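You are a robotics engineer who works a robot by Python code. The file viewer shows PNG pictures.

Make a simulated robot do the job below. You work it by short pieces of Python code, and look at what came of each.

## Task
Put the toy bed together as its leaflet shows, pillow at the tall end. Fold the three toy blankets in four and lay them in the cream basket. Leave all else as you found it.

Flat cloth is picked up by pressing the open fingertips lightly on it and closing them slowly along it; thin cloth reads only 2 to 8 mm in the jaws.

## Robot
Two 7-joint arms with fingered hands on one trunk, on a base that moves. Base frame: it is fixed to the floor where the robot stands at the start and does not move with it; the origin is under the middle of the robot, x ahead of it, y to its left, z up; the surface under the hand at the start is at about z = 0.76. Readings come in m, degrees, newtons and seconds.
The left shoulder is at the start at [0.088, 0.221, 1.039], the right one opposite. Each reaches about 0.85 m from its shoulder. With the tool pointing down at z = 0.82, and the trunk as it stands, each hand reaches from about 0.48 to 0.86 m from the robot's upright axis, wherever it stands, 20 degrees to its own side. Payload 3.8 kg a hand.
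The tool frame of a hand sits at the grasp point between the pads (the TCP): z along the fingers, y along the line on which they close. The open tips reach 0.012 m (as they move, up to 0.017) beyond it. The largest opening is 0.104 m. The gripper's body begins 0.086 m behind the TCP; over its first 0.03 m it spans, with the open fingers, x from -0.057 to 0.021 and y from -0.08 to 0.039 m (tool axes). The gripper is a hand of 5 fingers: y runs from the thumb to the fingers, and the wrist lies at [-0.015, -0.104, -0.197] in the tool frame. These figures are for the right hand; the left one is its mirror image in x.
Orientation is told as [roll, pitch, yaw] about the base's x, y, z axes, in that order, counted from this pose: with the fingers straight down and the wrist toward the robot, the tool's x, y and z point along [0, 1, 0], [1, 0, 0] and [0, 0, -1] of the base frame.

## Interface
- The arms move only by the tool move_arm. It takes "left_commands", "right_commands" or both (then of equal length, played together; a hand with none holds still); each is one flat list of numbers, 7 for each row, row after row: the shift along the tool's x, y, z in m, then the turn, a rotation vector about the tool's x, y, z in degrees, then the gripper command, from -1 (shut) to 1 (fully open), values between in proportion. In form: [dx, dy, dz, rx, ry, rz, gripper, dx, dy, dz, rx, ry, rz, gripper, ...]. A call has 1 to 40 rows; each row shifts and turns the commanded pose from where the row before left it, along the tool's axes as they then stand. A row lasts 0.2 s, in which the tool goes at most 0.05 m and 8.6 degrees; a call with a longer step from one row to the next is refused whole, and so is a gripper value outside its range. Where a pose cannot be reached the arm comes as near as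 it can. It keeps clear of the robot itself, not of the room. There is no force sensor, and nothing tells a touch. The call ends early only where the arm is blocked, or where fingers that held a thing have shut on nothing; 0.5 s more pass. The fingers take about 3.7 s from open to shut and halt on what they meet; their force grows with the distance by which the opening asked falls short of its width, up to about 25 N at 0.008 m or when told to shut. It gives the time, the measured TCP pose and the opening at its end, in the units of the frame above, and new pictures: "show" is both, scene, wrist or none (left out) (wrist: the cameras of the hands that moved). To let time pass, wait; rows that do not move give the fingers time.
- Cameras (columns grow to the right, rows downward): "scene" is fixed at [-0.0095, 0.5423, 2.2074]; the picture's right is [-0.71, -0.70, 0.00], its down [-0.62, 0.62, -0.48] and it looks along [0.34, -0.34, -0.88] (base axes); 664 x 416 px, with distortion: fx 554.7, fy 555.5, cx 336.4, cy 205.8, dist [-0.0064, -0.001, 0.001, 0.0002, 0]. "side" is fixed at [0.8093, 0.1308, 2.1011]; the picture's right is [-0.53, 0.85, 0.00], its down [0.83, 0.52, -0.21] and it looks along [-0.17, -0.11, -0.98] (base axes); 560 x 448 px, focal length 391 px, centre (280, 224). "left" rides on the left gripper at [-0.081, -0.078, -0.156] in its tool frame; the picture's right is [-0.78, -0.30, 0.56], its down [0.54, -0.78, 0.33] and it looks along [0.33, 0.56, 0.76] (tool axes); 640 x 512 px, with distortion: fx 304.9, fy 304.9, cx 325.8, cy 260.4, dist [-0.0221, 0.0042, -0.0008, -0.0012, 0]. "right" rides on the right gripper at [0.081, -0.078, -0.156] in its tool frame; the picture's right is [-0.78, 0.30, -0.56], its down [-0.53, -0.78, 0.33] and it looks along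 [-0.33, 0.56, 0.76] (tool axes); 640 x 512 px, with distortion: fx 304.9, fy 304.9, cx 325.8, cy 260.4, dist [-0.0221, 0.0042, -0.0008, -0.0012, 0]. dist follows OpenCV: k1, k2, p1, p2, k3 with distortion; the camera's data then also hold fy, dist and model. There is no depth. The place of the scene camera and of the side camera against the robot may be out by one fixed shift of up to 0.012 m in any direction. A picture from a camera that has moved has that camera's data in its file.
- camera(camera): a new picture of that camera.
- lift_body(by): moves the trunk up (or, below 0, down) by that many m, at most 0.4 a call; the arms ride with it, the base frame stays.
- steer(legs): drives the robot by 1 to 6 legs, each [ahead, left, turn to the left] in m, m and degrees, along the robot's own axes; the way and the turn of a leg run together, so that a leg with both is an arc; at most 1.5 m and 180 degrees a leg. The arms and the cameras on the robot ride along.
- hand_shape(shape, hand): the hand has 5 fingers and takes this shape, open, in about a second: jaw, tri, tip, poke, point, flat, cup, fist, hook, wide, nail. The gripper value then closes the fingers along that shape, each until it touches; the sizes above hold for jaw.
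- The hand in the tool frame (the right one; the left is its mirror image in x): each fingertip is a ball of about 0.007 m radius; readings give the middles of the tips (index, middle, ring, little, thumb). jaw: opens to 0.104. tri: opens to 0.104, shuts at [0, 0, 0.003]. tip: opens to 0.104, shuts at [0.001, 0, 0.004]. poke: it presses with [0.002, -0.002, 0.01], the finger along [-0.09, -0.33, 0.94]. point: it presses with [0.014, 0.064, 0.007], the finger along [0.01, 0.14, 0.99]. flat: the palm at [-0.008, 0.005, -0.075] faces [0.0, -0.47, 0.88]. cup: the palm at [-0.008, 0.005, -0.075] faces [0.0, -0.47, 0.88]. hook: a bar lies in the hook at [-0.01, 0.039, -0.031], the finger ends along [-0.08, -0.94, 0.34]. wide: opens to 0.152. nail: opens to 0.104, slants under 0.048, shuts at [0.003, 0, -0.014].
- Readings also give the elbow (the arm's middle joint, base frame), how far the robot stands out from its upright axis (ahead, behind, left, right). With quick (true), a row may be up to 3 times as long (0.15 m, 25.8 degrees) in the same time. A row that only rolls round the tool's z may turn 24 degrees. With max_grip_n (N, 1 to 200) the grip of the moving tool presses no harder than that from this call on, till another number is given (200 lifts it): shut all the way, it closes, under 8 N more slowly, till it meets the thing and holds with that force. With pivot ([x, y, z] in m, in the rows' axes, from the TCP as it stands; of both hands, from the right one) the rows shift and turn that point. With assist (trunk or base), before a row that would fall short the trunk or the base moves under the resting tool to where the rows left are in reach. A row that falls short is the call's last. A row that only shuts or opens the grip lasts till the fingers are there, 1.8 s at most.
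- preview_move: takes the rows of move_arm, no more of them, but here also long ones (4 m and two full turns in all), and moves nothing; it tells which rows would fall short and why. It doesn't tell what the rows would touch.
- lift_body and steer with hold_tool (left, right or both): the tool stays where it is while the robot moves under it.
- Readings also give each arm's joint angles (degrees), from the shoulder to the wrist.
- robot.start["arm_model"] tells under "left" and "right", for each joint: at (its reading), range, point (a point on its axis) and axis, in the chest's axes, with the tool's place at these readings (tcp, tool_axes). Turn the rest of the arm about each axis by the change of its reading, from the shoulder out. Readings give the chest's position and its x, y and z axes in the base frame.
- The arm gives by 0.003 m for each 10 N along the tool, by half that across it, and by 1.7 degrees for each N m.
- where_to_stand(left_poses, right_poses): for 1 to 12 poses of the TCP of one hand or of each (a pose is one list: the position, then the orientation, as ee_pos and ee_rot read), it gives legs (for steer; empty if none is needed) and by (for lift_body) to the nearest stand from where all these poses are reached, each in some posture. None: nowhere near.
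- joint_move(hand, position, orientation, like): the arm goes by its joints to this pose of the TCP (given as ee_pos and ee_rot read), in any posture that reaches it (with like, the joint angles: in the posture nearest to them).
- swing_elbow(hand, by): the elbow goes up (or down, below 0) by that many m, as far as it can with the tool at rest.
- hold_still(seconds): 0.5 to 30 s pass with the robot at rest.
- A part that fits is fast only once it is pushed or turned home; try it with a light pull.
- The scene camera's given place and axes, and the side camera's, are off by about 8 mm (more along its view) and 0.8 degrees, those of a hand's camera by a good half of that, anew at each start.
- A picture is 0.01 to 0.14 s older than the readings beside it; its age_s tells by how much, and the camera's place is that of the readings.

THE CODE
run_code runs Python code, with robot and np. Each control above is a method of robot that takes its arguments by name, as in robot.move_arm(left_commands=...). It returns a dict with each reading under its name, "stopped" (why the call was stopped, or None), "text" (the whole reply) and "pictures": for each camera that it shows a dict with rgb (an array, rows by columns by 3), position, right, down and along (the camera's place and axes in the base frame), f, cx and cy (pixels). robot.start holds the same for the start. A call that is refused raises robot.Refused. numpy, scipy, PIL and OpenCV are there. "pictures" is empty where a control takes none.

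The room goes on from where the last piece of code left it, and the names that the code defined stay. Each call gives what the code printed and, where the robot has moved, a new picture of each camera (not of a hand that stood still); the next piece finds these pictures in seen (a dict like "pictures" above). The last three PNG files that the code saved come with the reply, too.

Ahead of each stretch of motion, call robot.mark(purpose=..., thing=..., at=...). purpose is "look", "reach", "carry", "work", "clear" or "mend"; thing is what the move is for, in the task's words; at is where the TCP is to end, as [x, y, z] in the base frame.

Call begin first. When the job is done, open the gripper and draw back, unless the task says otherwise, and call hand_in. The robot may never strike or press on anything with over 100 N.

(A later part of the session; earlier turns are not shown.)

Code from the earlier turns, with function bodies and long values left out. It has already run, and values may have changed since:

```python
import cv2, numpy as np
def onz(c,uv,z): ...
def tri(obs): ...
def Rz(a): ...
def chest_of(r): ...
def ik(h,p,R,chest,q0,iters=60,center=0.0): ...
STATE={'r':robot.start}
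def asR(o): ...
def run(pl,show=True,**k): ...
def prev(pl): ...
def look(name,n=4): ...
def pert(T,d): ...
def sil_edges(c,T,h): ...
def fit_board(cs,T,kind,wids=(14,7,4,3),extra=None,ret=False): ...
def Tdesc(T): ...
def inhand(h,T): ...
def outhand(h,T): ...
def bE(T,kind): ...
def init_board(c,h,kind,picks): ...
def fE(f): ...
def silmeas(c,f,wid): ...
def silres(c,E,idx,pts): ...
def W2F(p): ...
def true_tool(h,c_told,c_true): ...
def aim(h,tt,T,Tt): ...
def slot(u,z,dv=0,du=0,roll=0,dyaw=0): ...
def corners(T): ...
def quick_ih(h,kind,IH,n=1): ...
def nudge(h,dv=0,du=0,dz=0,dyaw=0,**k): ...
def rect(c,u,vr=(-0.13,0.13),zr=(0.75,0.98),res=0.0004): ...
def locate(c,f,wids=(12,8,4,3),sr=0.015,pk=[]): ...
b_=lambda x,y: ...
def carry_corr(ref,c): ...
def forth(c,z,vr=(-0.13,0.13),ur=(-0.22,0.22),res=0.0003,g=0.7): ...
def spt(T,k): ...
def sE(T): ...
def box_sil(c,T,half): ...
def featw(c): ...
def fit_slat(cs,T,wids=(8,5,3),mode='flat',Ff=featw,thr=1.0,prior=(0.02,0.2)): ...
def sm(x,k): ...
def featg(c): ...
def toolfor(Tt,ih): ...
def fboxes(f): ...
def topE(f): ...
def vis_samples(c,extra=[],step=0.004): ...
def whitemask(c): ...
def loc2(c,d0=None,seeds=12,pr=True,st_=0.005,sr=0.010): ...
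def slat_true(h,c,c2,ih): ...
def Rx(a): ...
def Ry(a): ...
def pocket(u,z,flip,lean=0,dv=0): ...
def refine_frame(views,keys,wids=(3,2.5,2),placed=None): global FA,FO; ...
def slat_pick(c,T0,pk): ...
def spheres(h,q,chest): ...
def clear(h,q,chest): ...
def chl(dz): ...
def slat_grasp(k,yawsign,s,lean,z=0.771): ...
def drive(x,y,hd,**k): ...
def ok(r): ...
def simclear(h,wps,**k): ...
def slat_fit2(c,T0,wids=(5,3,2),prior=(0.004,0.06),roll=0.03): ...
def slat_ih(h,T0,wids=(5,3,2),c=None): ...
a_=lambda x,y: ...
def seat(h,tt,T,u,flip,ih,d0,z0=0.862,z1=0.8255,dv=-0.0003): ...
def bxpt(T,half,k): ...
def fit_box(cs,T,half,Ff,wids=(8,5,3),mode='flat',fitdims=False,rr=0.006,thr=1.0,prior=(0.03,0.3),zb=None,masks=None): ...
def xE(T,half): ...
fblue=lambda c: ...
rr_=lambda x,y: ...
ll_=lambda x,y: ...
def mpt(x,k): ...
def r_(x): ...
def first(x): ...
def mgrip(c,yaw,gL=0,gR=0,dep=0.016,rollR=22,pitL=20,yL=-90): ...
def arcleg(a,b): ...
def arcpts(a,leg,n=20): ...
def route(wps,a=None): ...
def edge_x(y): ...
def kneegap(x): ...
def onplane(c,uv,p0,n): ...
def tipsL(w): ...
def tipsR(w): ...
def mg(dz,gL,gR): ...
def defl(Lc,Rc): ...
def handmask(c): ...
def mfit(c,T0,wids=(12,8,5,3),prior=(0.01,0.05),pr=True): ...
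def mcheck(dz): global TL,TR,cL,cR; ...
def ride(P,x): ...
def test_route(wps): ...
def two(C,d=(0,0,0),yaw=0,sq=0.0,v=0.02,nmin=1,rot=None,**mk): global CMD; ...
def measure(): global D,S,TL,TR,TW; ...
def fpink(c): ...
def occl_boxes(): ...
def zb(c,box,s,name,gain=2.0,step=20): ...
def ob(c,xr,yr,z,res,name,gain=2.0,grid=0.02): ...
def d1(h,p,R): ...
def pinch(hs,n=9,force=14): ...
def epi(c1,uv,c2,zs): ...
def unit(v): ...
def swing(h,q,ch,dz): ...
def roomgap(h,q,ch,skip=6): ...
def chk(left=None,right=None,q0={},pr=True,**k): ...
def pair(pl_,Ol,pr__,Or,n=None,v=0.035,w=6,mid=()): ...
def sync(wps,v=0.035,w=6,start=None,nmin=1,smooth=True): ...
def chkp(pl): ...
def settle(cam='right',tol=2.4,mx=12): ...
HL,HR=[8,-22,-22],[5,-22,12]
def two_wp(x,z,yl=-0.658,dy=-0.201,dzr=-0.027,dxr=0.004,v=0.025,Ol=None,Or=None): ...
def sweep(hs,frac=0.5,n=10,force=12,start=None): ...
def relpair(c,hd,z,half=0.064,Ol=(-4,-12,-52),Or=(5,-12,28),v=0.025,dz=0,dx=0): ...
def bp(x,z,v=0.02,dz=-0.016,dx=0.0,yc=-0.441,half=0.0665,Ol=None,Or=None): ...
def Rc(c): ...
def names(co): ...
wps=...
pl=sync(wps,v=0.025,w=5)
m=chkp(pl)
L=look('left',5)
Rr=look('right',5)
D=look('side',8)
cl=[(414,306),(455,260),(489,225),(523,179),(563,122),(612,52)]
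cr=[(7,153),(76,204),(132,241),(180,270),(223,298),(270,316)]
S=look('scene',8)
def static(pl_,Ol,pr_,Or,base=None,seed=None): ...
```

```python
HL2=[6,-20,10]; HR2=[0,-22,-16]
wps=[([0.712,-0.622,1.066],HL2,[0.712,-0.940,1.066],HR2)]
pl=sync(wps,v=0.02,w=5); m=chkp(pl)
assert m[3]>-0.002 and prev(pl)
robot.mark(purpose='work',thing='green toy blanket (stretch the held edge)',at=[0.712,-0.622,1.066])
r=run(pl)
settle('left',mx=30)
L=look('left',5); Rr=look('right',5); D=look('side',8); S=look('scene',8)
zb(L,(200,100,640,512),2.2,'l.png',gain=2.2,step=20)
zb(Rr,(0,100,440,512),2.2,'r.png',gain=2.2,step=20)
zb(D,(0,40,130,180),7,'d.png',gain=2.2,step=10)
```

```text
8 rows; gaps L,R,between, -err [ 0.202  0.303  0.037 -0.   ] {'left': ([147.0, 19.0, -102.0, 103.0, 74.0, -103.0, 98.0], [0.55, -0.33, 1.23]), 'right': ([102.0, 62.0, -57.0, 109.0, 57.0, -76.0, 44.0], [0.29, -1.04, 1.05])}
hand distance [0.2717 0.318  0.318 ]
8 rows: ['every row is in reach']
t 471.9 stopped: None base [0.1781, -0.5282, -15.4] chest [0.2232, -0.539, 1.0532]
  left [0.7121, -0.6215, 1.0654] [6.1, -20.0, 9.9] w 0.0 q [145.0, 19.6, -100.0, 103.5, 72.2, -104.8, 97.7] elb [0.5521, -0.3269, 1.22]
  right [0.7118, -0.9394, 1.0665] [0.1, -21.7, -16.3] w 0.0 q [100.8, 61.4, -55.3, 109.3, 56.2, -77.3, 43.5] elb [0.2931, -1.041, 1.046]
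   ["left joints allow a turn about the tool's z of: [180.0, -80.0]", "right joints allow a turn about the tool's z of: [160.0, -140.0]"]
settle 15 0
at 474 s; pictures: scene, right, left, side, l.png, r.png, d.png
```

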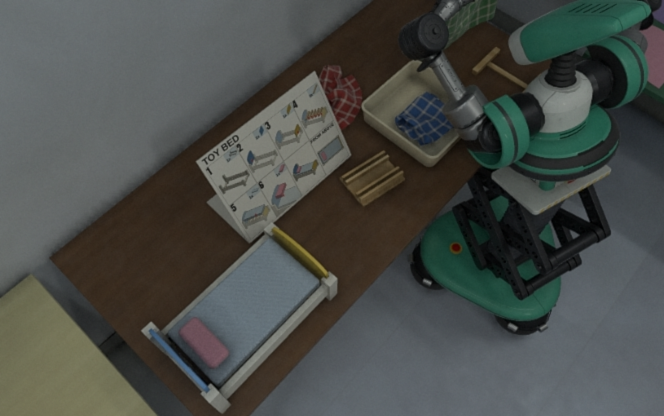

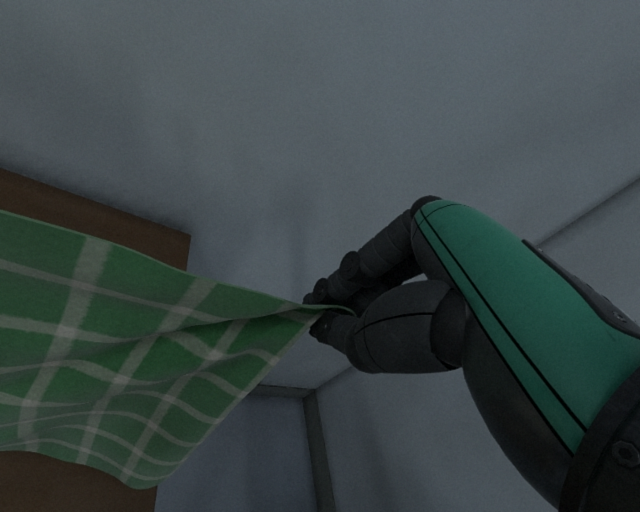

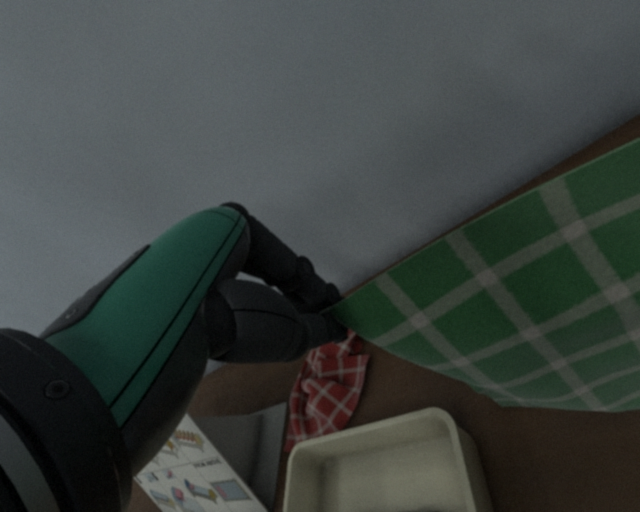

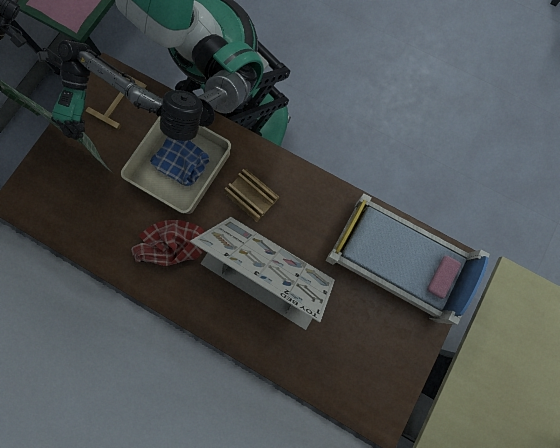

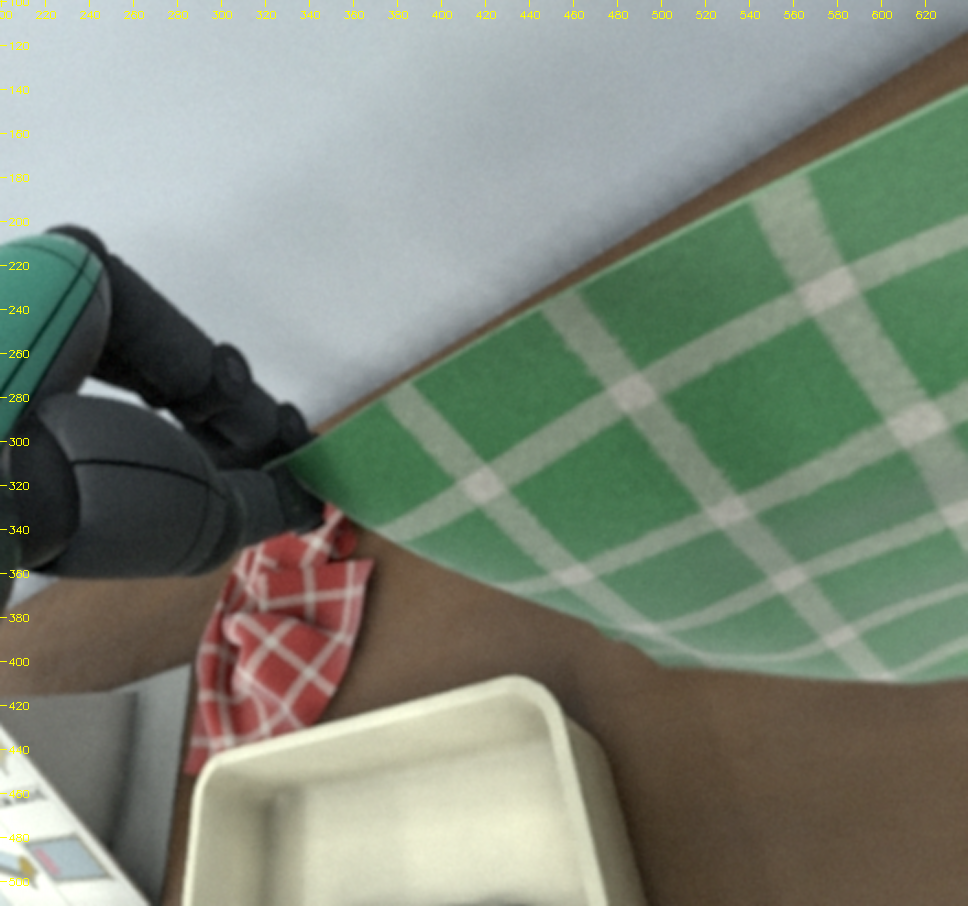

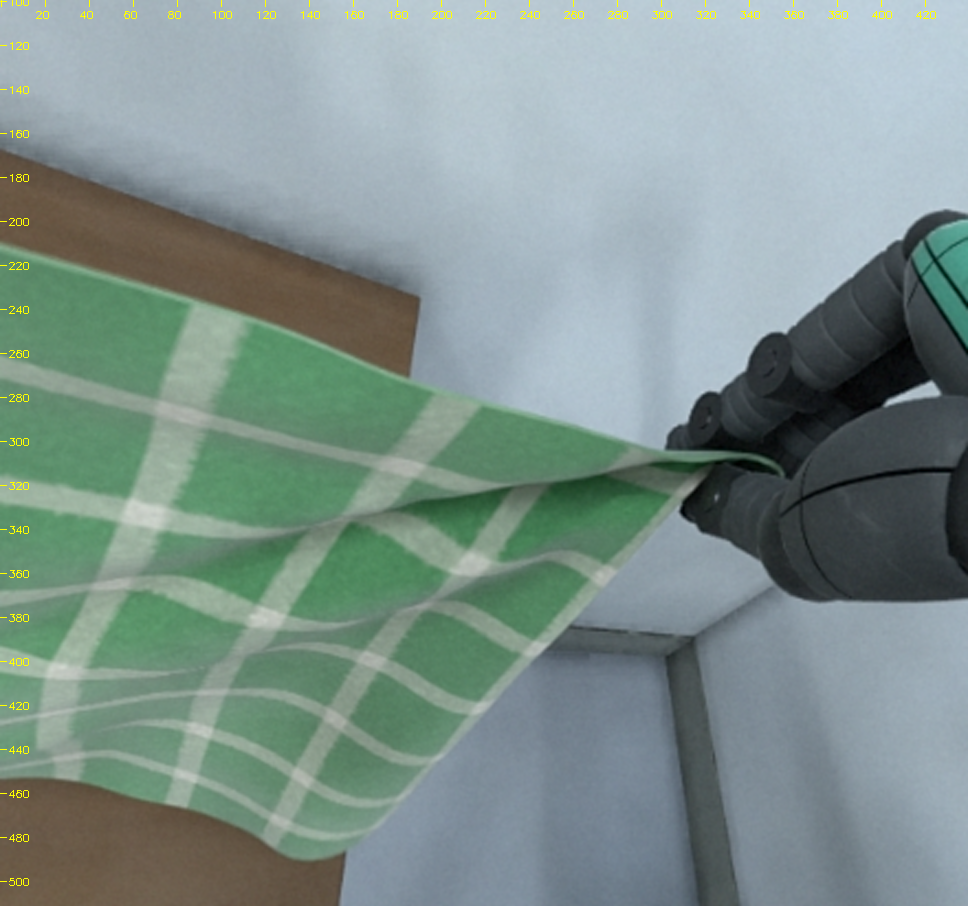

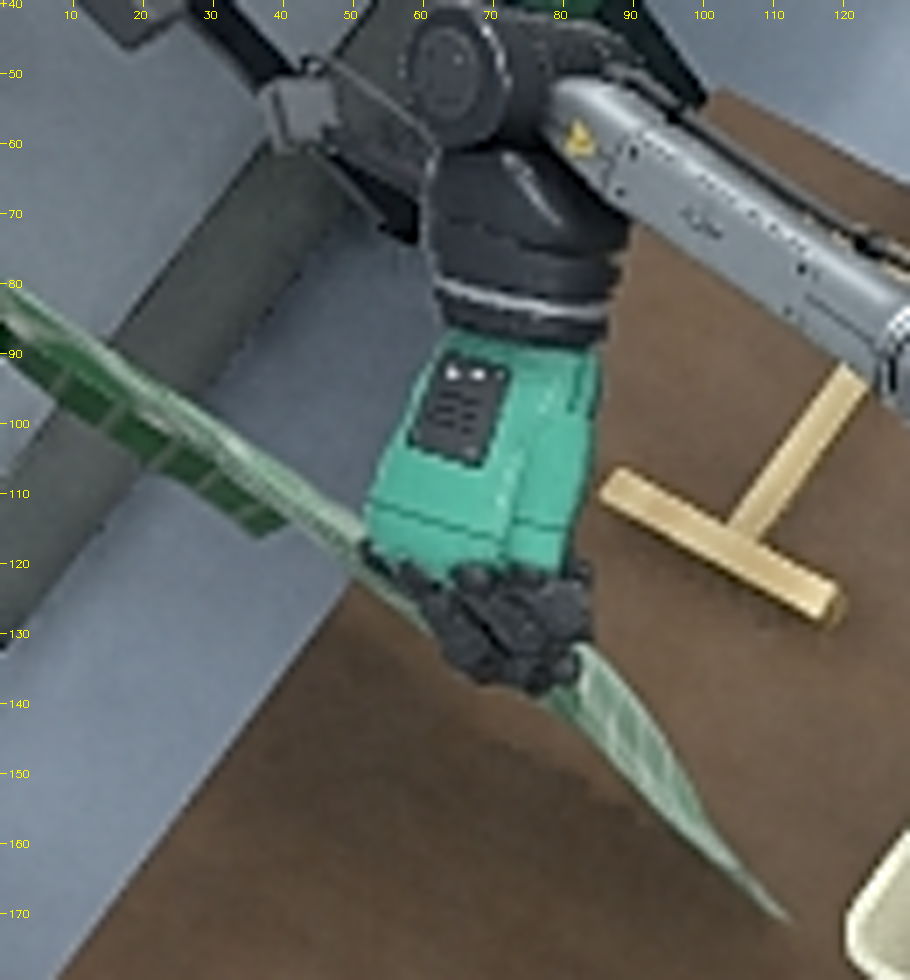

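```python
print('K3',tri([(L,(500,402)),(D,(112.5,171.5))]))
for z in(0.78,0.80,0.82): print(z,'K2',onz(D,(37,117),z).round(3),'K2b',onz(D,(42,113.5),z).round(3),'r1',onz(Rr,(140,490),z).round(3),'r2',onz(Rr,(124,484),z).round(3),'r3',onz(Rr,(82,466),z).round(3),'r4',onz(Rr,(30,454),z).round(3))
print('edge',onz(Rr,[(156,490),(153,510),(186,268),(190,235)],0.7585).round(3),onz(D,[(8,179),(48,123)],0.7585).round(3))
zb(S,(425,0,525,75),10,'s.png',gain=2.2,step=10)
```

```text
K3 (array([ 0.73123713, -0.61801154,  0.79130754]), [[-0.0, -0.2], [0.1, -0.0]])
0.78 K2 [ 0.711 -0.987  0.78 ] K2b [ 0.69  -0.981  0.78 ] r1 [ 0.677 -0.925  0.78 ] r2 [ 0.683 -0.91   0.78 ] r3 [ 0.698 -0.87   0.78 ] r4 [ 0.708 -0.828  0.78 ]
0.8 K2 [ 0.713 -0.97   0.8  ] K2b [ 0.692 -0.964  0.8  ] r1 [ 0.674 -0.92   0.8  ] r2 [ 0.679 -0.906  0.8  ] r3 [ 0.694 -0.868  0.8  ] r4 [ 0.703 -0.828  0.8  ]
0.82 K2 [ 0.714 -0.953  0.82 ] K2b [ 0.694 -0.947  0.82 ] r1 [ 0.671 -0.916  0.82 ] r2 [ 0.676 -0.902  0.82 ] r3 [ 0.69  -0.866  0.82 ] r4 [ 0.698 -0.828  0.82 ]
edge [[ 0.68  -0.946  0.758]
 [ 0.662 -0.947  0.758]
 [ 0.996 -0.931  0.758]
 [ 1.079 -0.926  0.758]] [[ 0.953 -0.937  0.758]
 [ 0.706 -0.955  0.758]]
at 474 s; pictures: s.png
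```

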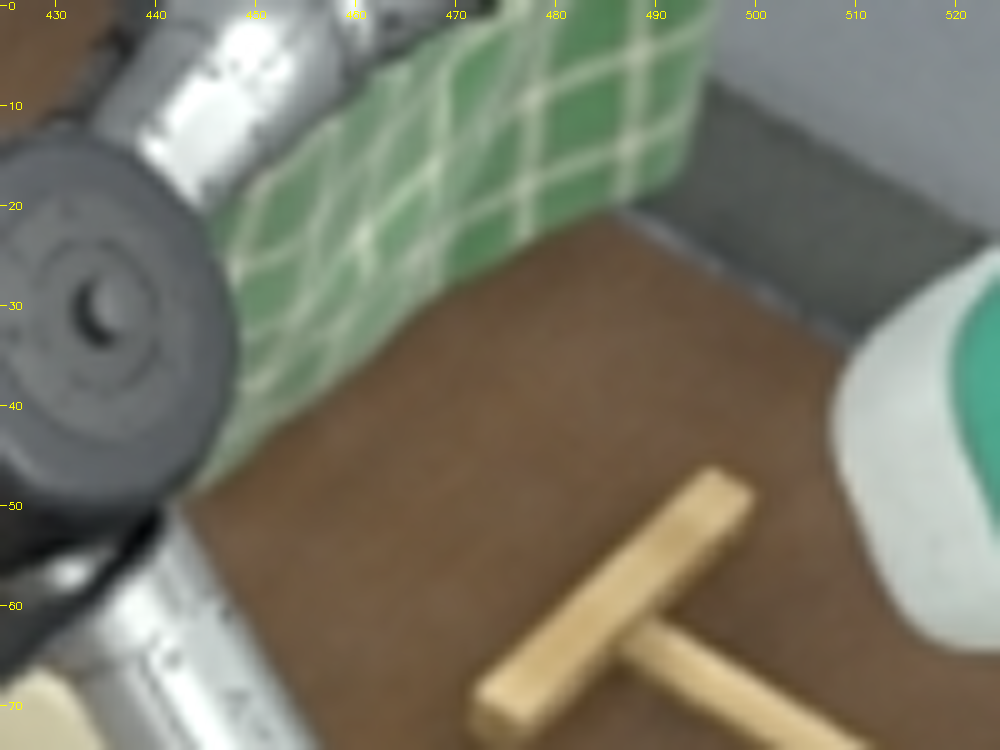

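```python
def gw(x,z,Ol=None,Or=None,v=0.02,yl=-0.618,yr=-0.935,dz=0,dx=0): return ([x,yl,z],Ol or HL2,[x+dx,yr,z+dz],Or or HR2,v)
wps=[gw(0.722,1.036,v=0.015),gw(0.778,0.995),gw(0.90,0.874,[6,-26,6],[0,-28,-10])]
pl=sync(wps); m=chkp(pl)
assert m[3]>-0.002 and prev(pl)
robot.mark(purpose='work',thing='green toy blanket (lay the lower half down)',at=[0.90,-0.618,0.874])
r=run(pl)
L=look('left',5); Rr=look('right',5); D=look('side',8); S=look('scene',8)
zb(L,(200,200,640,512),2.5,'l.png',gain=2.2,step=20)
zb(Rr,(0,200,440,512),2.5,'r.png',gain=2.2,step=20)
ob(S,(0.6,1.05),(-1.05,-0.55),0.76,0.0005,'s.png',gain=2,grid=0.02)
```

```text
16 rows; gaps L,R,between, -err [ 0.116  0.098  0.036 -0.   ] {'left': ([114.0, 20.0, -107.0, 82.0, 35.0, -81.0, 94.0], [0.61, -0.34, 1.07]), 'right': ([88.0, 37.0, -68.0, 71.0, 35.0, -39.0, 42.0], [0.39, -0.98, 0.98])}
hand distance [0.317  0.3179 0.317 ]
16 rows: ['every row is in reach']
t 478.6 stopped: None base [0.1782, -0.5282, -15.4] chest [0.2227, -0.5388, 1.0536]
  left [0.8991, -0.619, 0.8737] [6.1, -25.8, 6.1] w 0.0 q [121.8, 16.3, -118.5, 81.6, 44.2, -76.5, 99.8] elb [0.6029, -0.355, 1.11]
  right [0.9004, -0.9349, 0.8745] [-0.2, -28.2, -9.9] w 0.0 q [86.4, 37.0, -66.1, 71.3, 34.6, -39.4, 41.1] elb [0.392, -0.974, 0.9732]
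   ["left joints allow a turn about the tool's z of: [60.0, -70.0]", "right joints allow a turn about the tool's z of: [90.0, -20.0]"]
at 480 s; pictures: scene, right, left, side, l.png, r.png, s.png
```

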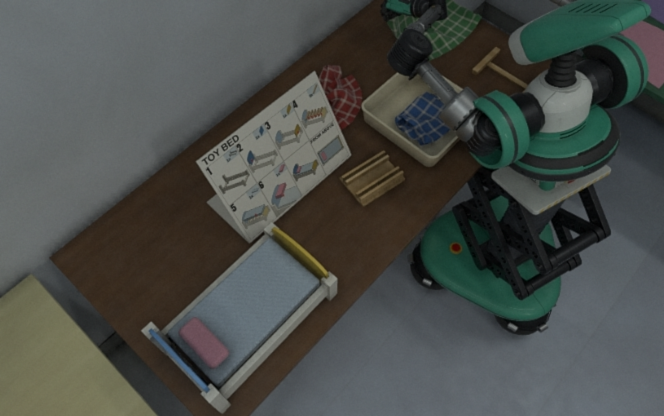

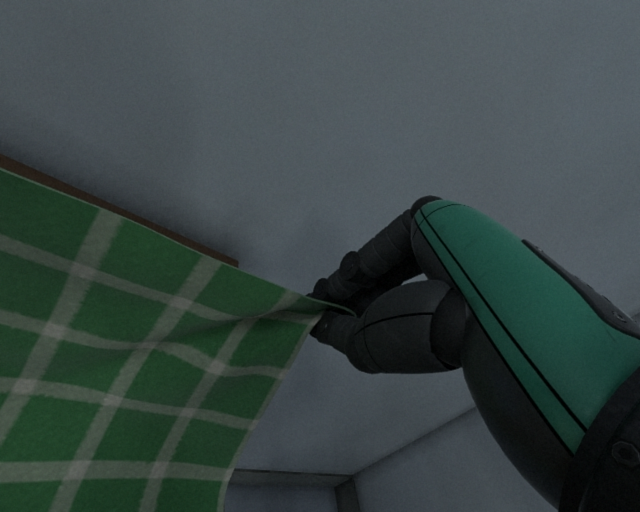

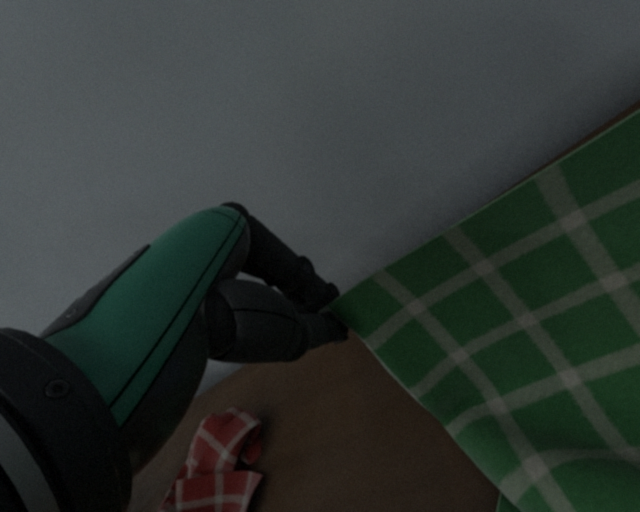

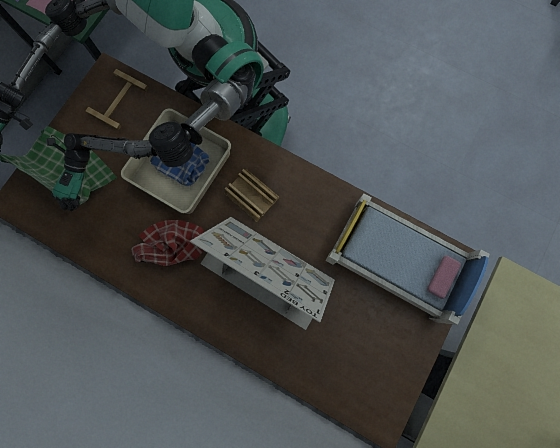

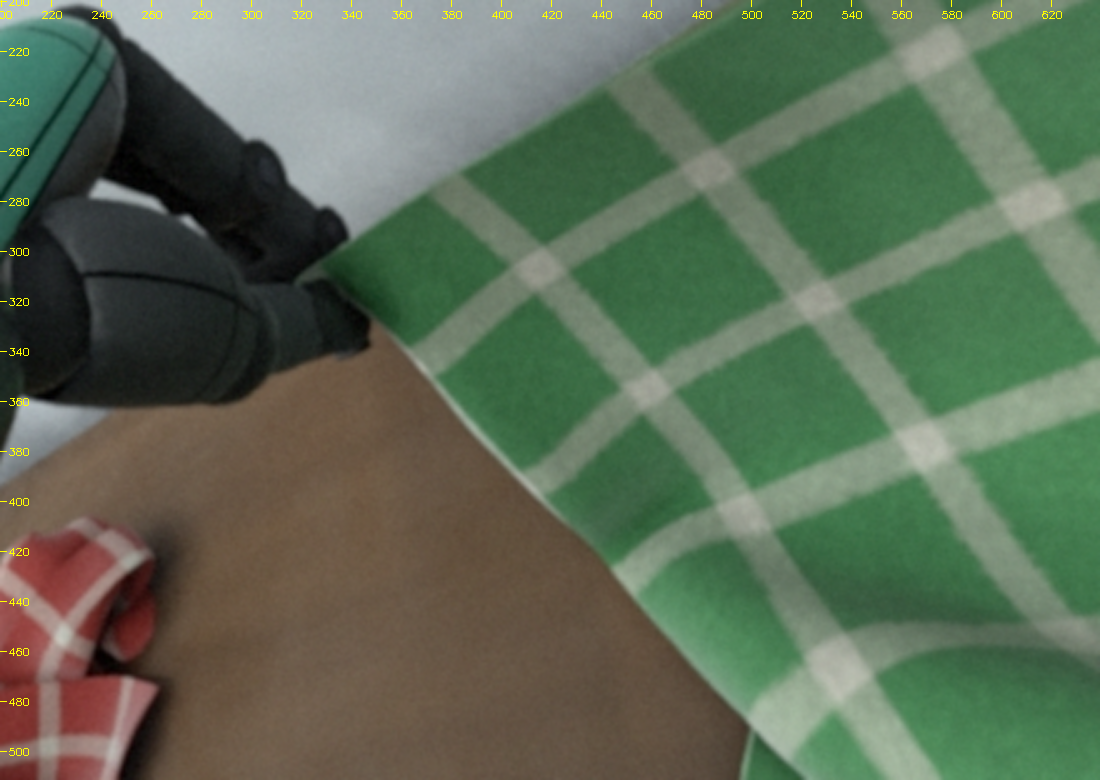

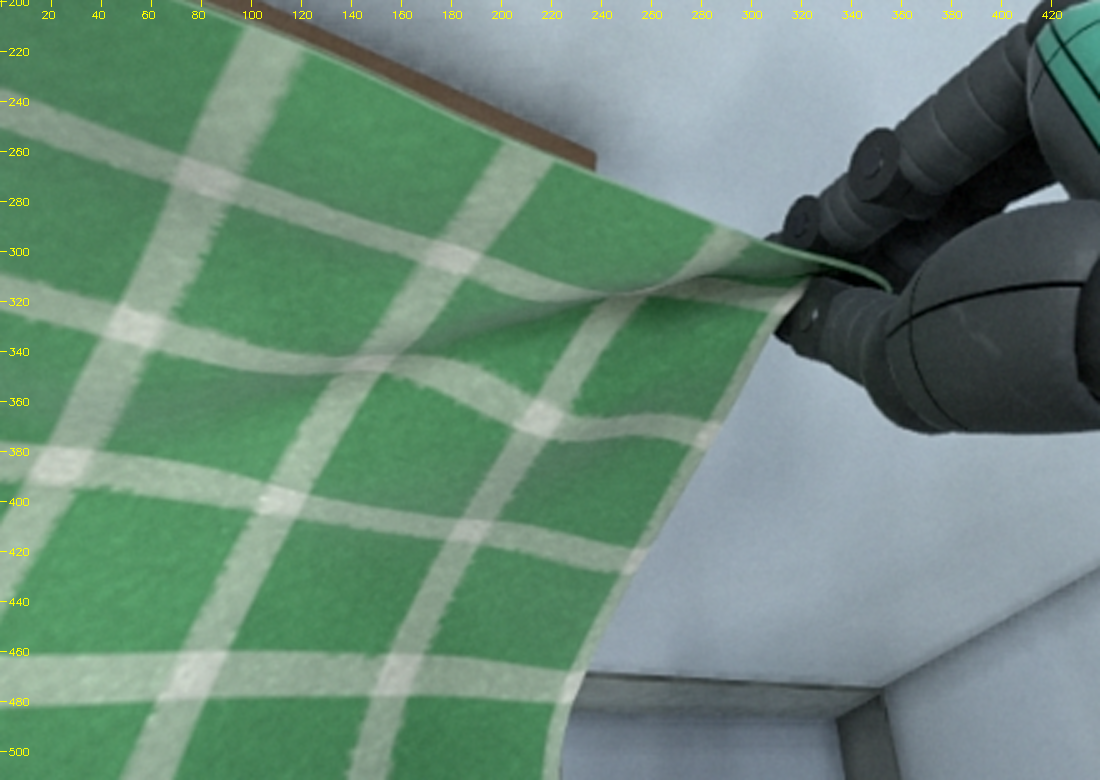

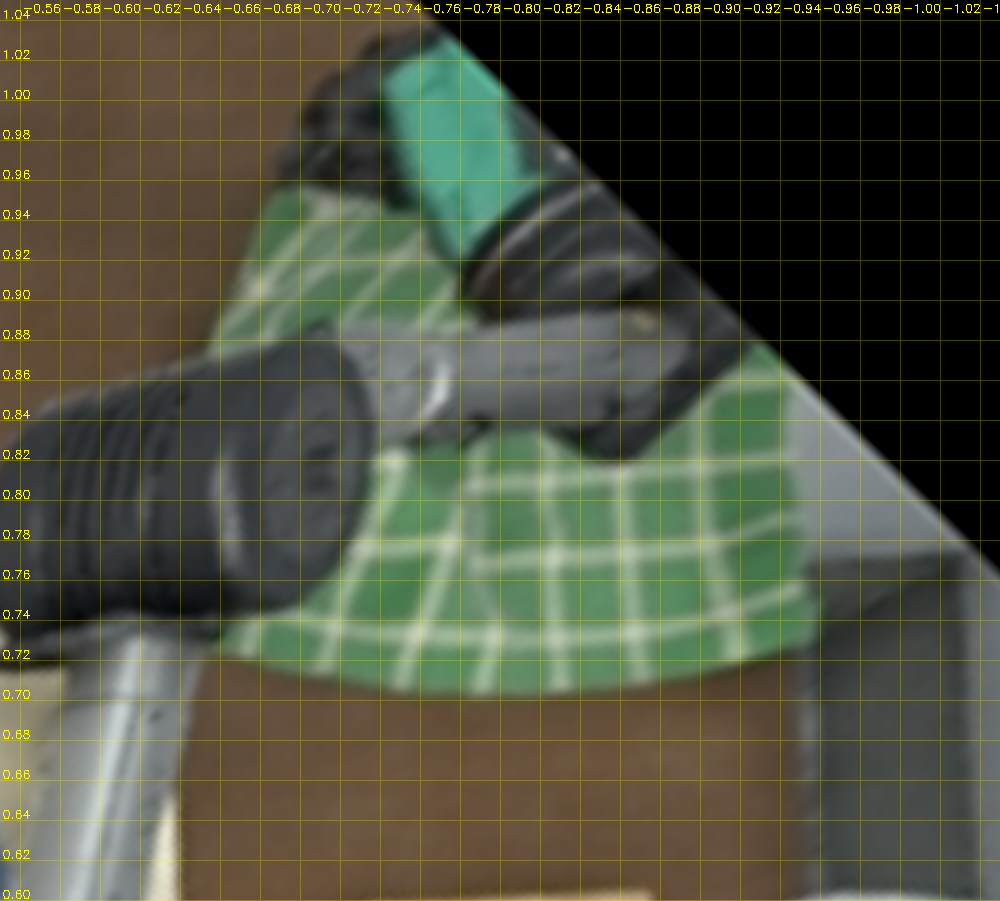

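```python
D=look('side',16)
ob(D,(0.64,1.0),(-1.04,-0.54),0.762,0.00045,'d.png',gain=2,grid=0.02)
```

```text
at 484 s; pictures: d.png
```

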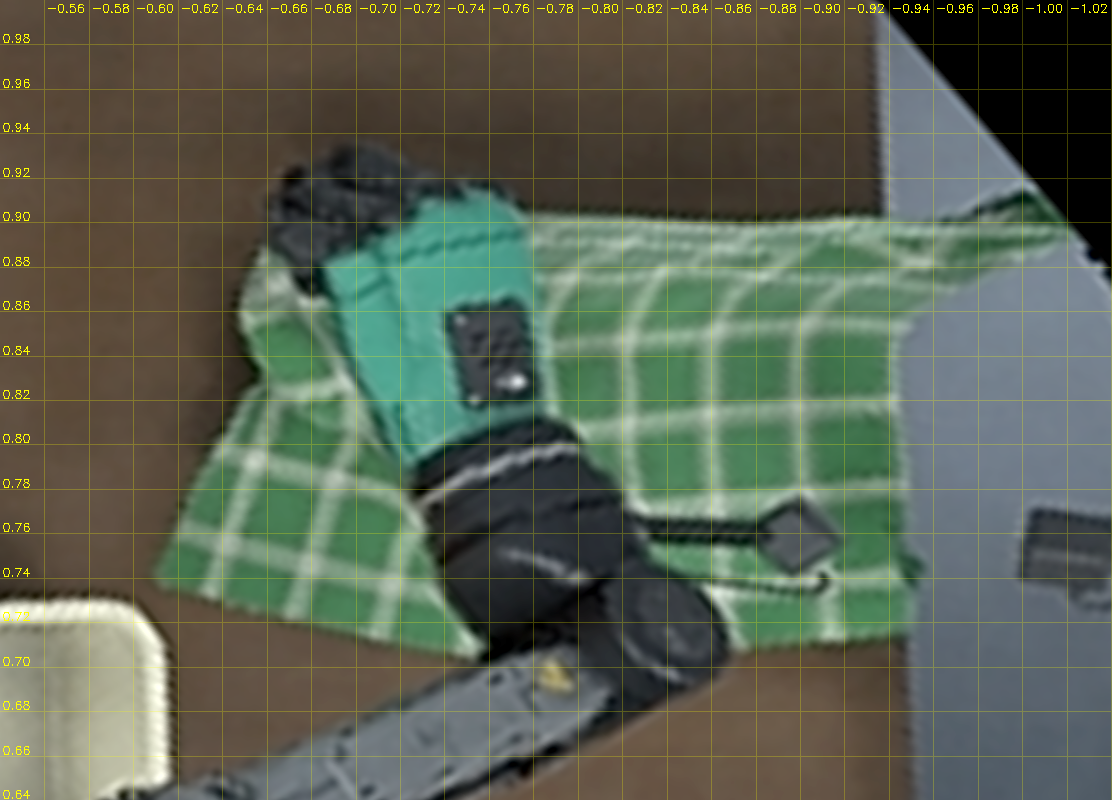

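```python
def handgap(h,p,O,g=None):
    """gap of the hand's body to the basket, from the told spans"""
    m=1 if h=='right' else -1; Rm=asR(O)
    pts=np.array([[m*x_,y_,z_] for x_,y_,z_ in[(-.048,-.02,-.06),(-.048,.01,-.065),(-.058,-.02,-.09),(-.058,.03,-.09),(-.058,-.06,-.116),(0.02,-.06,-.116),(0,-.058,-.07),(0.015,-.052,-.06),(-0.015,-.052,-.06),(0,-.04,-.035),(0.018,.045,-.04),(-0.018,.045,-.04),(0.1,-.078,-.14)]])@Rm.T+p
    return pts
def rimgap(pts):
    # rounded rim, 3 cm corner radius, as a closed wall up to z 0.83
    c=np.array([(0.425+0.73)/2,(-0.30-0.585)/2]); hw=np.array([0.1525,0.1425])-0.03
    q=np.abs(pts[:,:2]-c)-hw; sd=np.linalg.norm(np.maximum(q,0),axis=1)+np.minimum(q.max(1),0)-0.03
    dr=np.where(sd>0,sd,np.maximum(-sd-0.02,0)); return np.hypot(dr,np.maximum(pts[:,2]-0.83,0)).min()
for Ol in([6,-20,6],[14,-15,6],[16,-12,0],[14,-15,15]):
    print(Ol,rimgap(handgap('left',np.array([0.75,-0.622,0.79]),Ol)).round(3))
wps=[gw(0.825,0.868,[8,-22,6],[0,-24,-8],dx=-0.006),gw(0.772,0.83,[12,-18,6],[4,-20,-4],dx=-0.016,yl=-0.62,yr=-0.936,v=0.015),gw(0.751,0.797,[14,-15,6],[8,-18,0],dx=-0.022,yl=-0.621,yr=-0.936,dz=-0.003,v=0.012)]
pl=sync(wps); m=chkp(pl); print(min(rimgap(handgap('left',a[0],a[1])) for a in pl['left']))
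```

```text
[6, -20, 6] 0.014
[14, -15, 6] 0.024
[16, -12, 0] 0.027
[14, -15, 15] 0.027
14 rows; gaps L,R,between, -err [ 0.071  0.074  0.05  -0.   ] {'left': ([113.0, 16.0, -112.0, 99.0, 48.0, -97.0, 105.0], [0.61, -0.36, 1.07]), 'right': ([73.0, 68.0, -67.0, 102.0, 62.0, -31.0, 27.0], [0.25, -1.04, 0.98])}
hand distance [0.3158 0.3171 0.3158]
0.030758076348414598
at 484 s; pictures: none, as the robot has not moved
```

```python
assert prev(pl)
robot.mark(purpose='work',thing='green toy blanket (first fold)',at=[0.751,-0.621,0.797])
r=run(pl)
L=look('left',5); Rr=look('right',5); D=look('side',12); S=look('scene',8)
zb(L,(240,100,640,460),2.7,'l.png',gain=2.2,step=20)
zb(Rr,(0,100,440,460),2.5,'r.png',gain=2.2,step=20)
ob(D,(0.64,1.0),(-1.04,-0.54),0.765,0.00045,'d.png',gain=2,grid=0.02)
```

```text
14 rows: ['every row is in reach']
t 489.2 stopped: None base [0.1782, -0.5282, -15.4] chest [0.2232, -0.5389, 1.0532]
  left [0.7513, -0.6205, 0.7967] [13.8, -15.0, 5.7] w 0.0 q [119.5, 13.5, -118.2, 99.8, 53.5, -92.5, 109.0] elb [0.604, -0.3699, 1.0991]
  right [0.7289, -0.9363, 0.7937] [8.0, -18.2, -0.1] w 0.0 q [74.6, 68.2, -69.0, 101.9, 62.1, -30.0, 27.9] elb [0.2491, -1.046, 0.9831]
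   ["left joints allow a turn about the tool's z of: [210.0, -100.0]", "right joints allow a turn about the tool's z of: [170.0, 0.0]"]
at 489 s; pictures: scene, right, left, side, l.png, r.png, d.png
```

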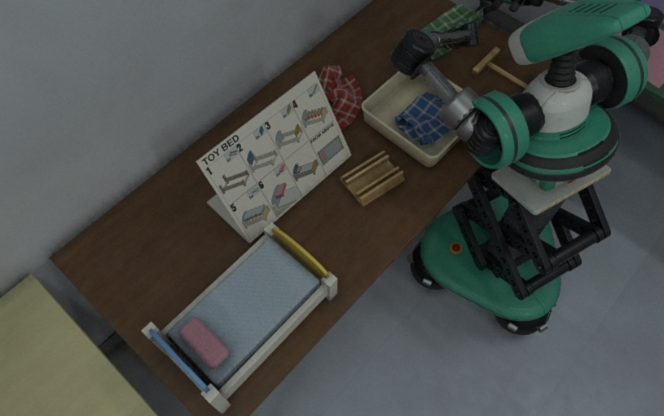

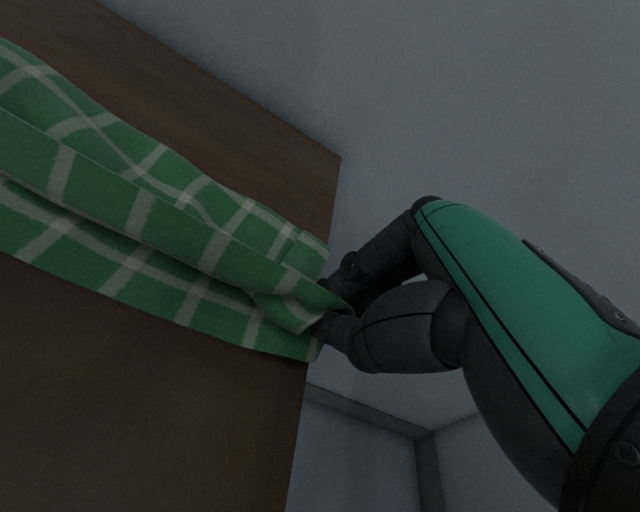

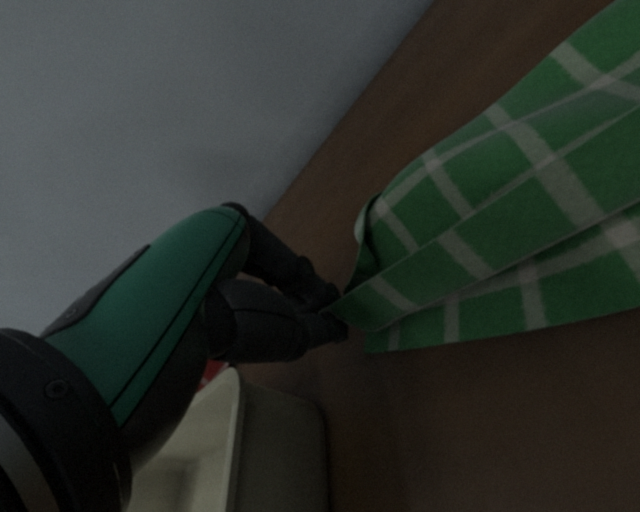

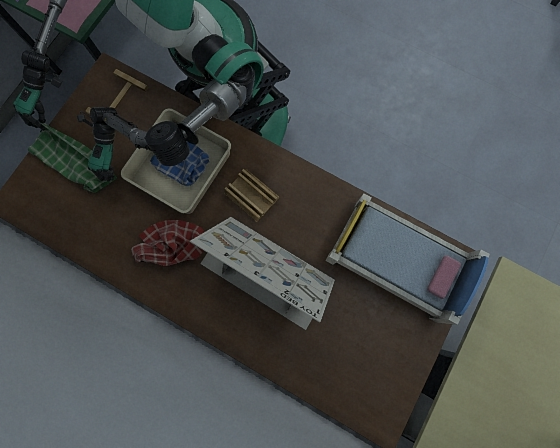

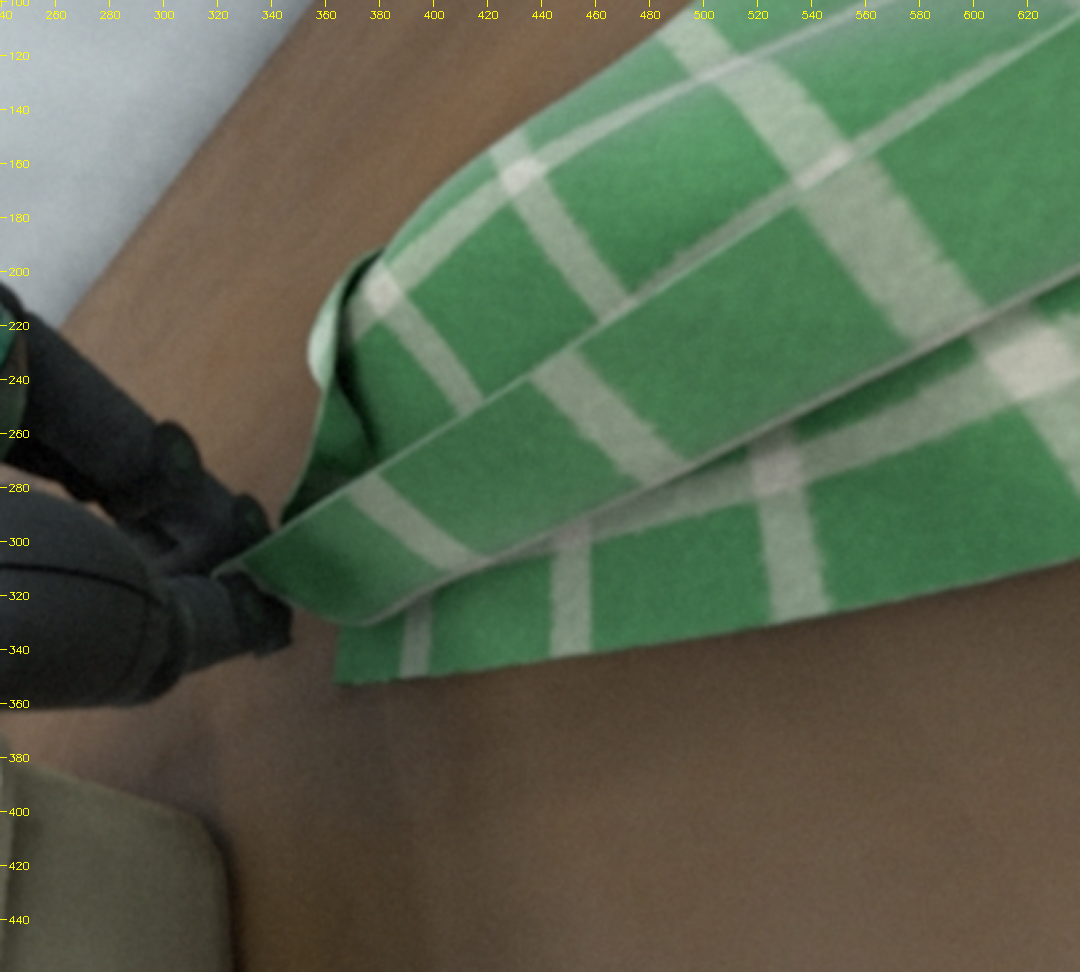

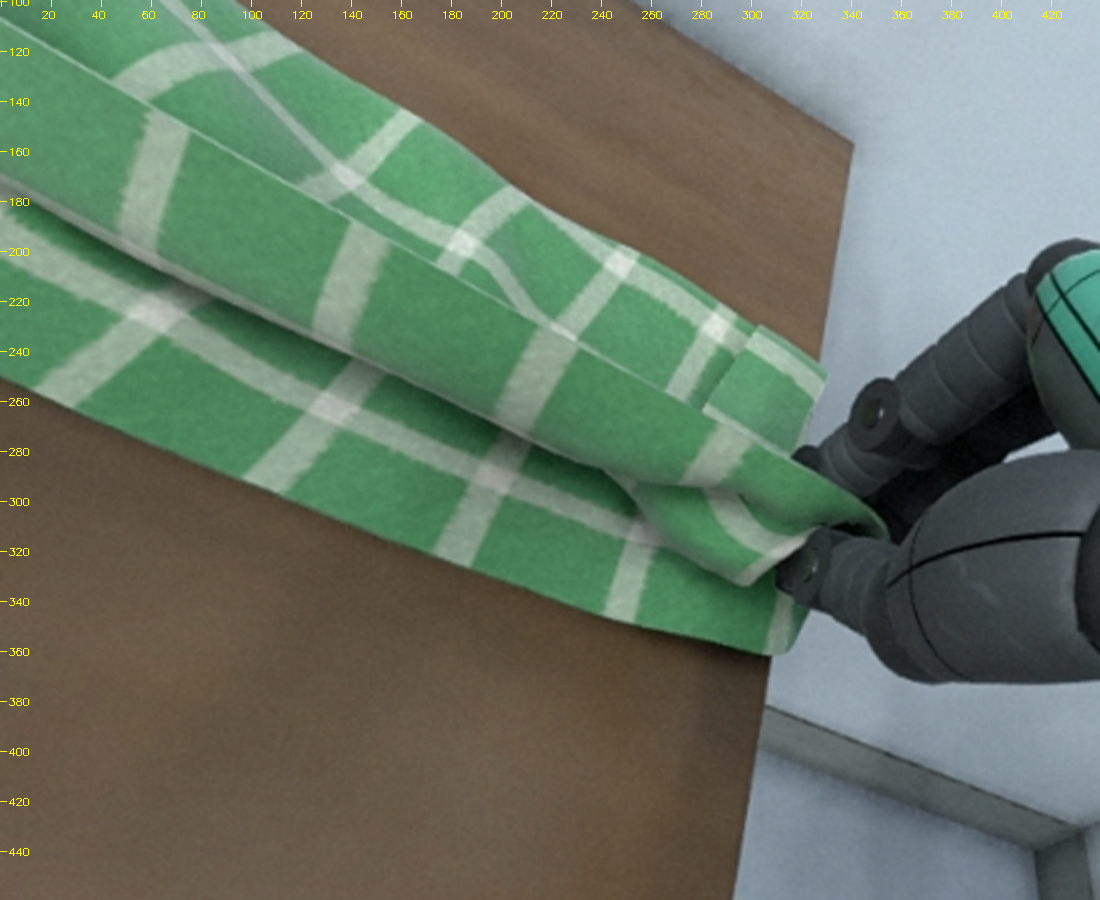

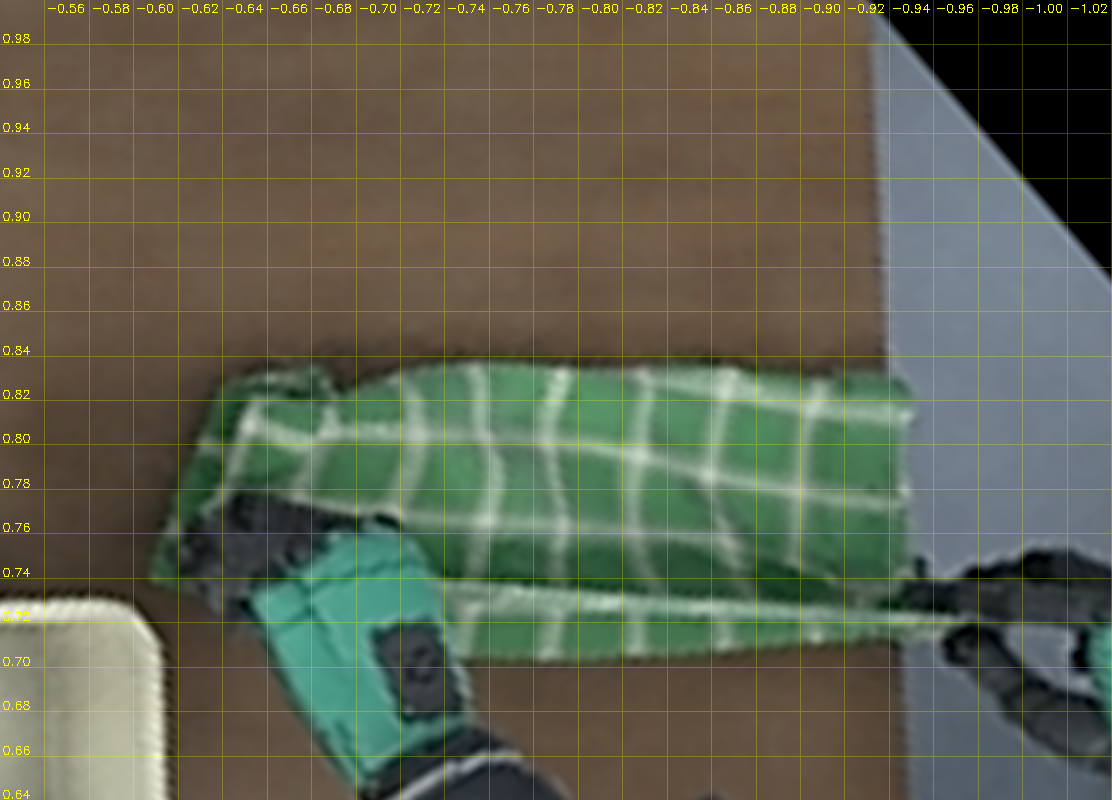

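```python
def gw(x,z,Ol=None,Or=None,v=0.02,yl=-0.618,yr=-0.935,dz=0,dx=0): return ([x,yl,z],Ol or HL2,[x+dx,yr,z+dz],Or or HR2,v)
for Ol,Or in(([18,-30,0],[-18,-30,0]),([15,-35,-10],[-25,-35,5]),([22,-35,-15],[-22,-35,15]),([12,-30,-5],[-25,-30,0])):
    wps=[gw(0.785,0.92,[14,-22,0],[-4,-24,0],dx=-0.01,v=0.025),gw(0.872,1.06,Ol,Or,v=0.025),gw(0.862,1.036,Ol,Or),gw(0.81,0.995,Ol,Or),gw(0.69,0.874,Ol,Or),gw(0.77,0.866,Ol,Or),gw(0.85,0.795,Ol,Or)]
    pl=sync(wps); print(Ol,Or); m=chkp(pl); print(min(rimgap(handgap('left',a[0],a[1])) for a in pl['left']).round(3))
```

```text
[18, -30, 0] [-18, -30, 0]
36 rows; gaps L,R,between, -err [ 0.038  0.038  0.017 -0.   ] {'left': ([109.0, 14.0, -116.0, 86.0, 29.0, -90.0, 101.0], [0.61, -0.37, 1.05]), 'right': ([76.0, 44.0, -70.0, 85.0, 8.0, -41.0, 53.0], [0.35, -0.99, 0.94])}
hand distance [0.3166 0.3172 0.317 ]
0.03
[15, -35, -10] [-25, -35, 5]
36 rows; gaps L,R,between, -err [ 0.     0.013  0.048 -0.   ] {'left': ([102.0, 25.0, -110.0, 96.0, 10.0, -85.0, 98.0], [0.61, -0.32, 1.01]), 'right': ([72.0, 44.0, -69.0, 87.0, -6.0, -40.0, 59.0], [0.34, -0.99, 0.92])}
hand distance [0.3166 0.3172 0.317 ]
0.03
[22, -35, -15] [-22, -35, 15]
36 rows; gaps L,R,between, -err [-0.001  0.019  0.061 -0.   ] {'left': ([103.0, 23.0, -112.0, 95.0, 10.0, -86.0, 94.0], [0.61, -0.32, 1.02]), 'right': ([69.0, 47.0, -63.0, 84.0, 7.0, -23.0, 44.0], [0.33, -1.0, 0.92])}
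hand distance [0.3166 0.3172 0.317 ]
0.03
[12, -30, -5] [-25, -30, 0]
36 rows; gaps L,R,between, -err [ 0.021  0.024  0.035 -0.   ] {'left': ([105.0, 23.0, -110.0, 94.0, 19.0, -84.0, 99.0], [0.61, -0.32, 1.03]), 'right': ([77.0, 41.0, -73.0, 85.0, 1.0, -48.0, 55.0], [0.36, -0.98, 0.94])}
hand distance [0.3166 0.3172 0.317 ]
0.03
at 489 s; pictures: none, as the robot has not moved
```

```python
HL2=[18,-30,-6]; HR2=[-23,-30,4]
wps=[gw(0.785,0.92,[15,-22,0],[-5,-24,0],dx=-0.01,v=0.025),gw(0.868,1.062,v=0.025)]
pl=sync(wps); m=chkp(pl)
assert m[3]>-0.002 and m[2]>0.01 and prev(pl)
robot.mark(purpose='mend',thing='green toy blanket (open the curled borders)',at=[0.868,-0.618,1.062])
r=run(pl)
settle('left',mx=30)
L=look('left',5); Rr=look('right',5); D=look('side',8); S=look('scene',8)
zb(L,(240,200,640,512),2.5,'l.png',gain=2.2,step=20)
zb(Rr,(0,200,400,512),2.5,'r.png',gain=2.2,step=20)
zb(D,(0,110,130,230),8,'d.png',gain=2.2,step=10)
```

```text
14 rows; gaps L,R,between, -err [ 0.07   0.074  0.03  -0.   ] {'left': ([132.0, 21.0, -102.0, 87.0, 46.0, -88.0, 73.0], [0.59, -0.33, 1.16]), 'right': ([103.0, 39.0, -65.0, 81.0, 38.0, -58.0, 23.0], [0.39, -0.99, 1.05])}
hand distance [0.3166 0.3172 0.317 ]
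14 rows: ['every row is in reach']
t 492.6 stopped: None base [0.1781, -0.5282, -15.4] chest [0.2231, -0.539, 1.0536]
  left [0.8682, -0.6177, 1.0621] [18.3, -30.1, -6.1] w 0.0 q [139.7, 18.7, -111.5, 86.7, 53.1, -83.0, 76.9] elb [0.5699, -0.3341, 1.1941]
  right [0.8688, -0.9354, 1.0619] [-22.9, -29.7, 4.0] w 0.0 q [104.8, 39.6, -66.9, 80.6, 39.7, -57.5, 23.8] elb [0.3918, -0.985, 1.052]
   ["left joints allow a turn about the tool's z of: [120.0, -80.0]", "right joints allow a turn about the tool's z of: [110.0, -70.0]"]
settle 29 0
at 496 s; pictures: scene, right, left, side, l.png, r.png, d.png
```

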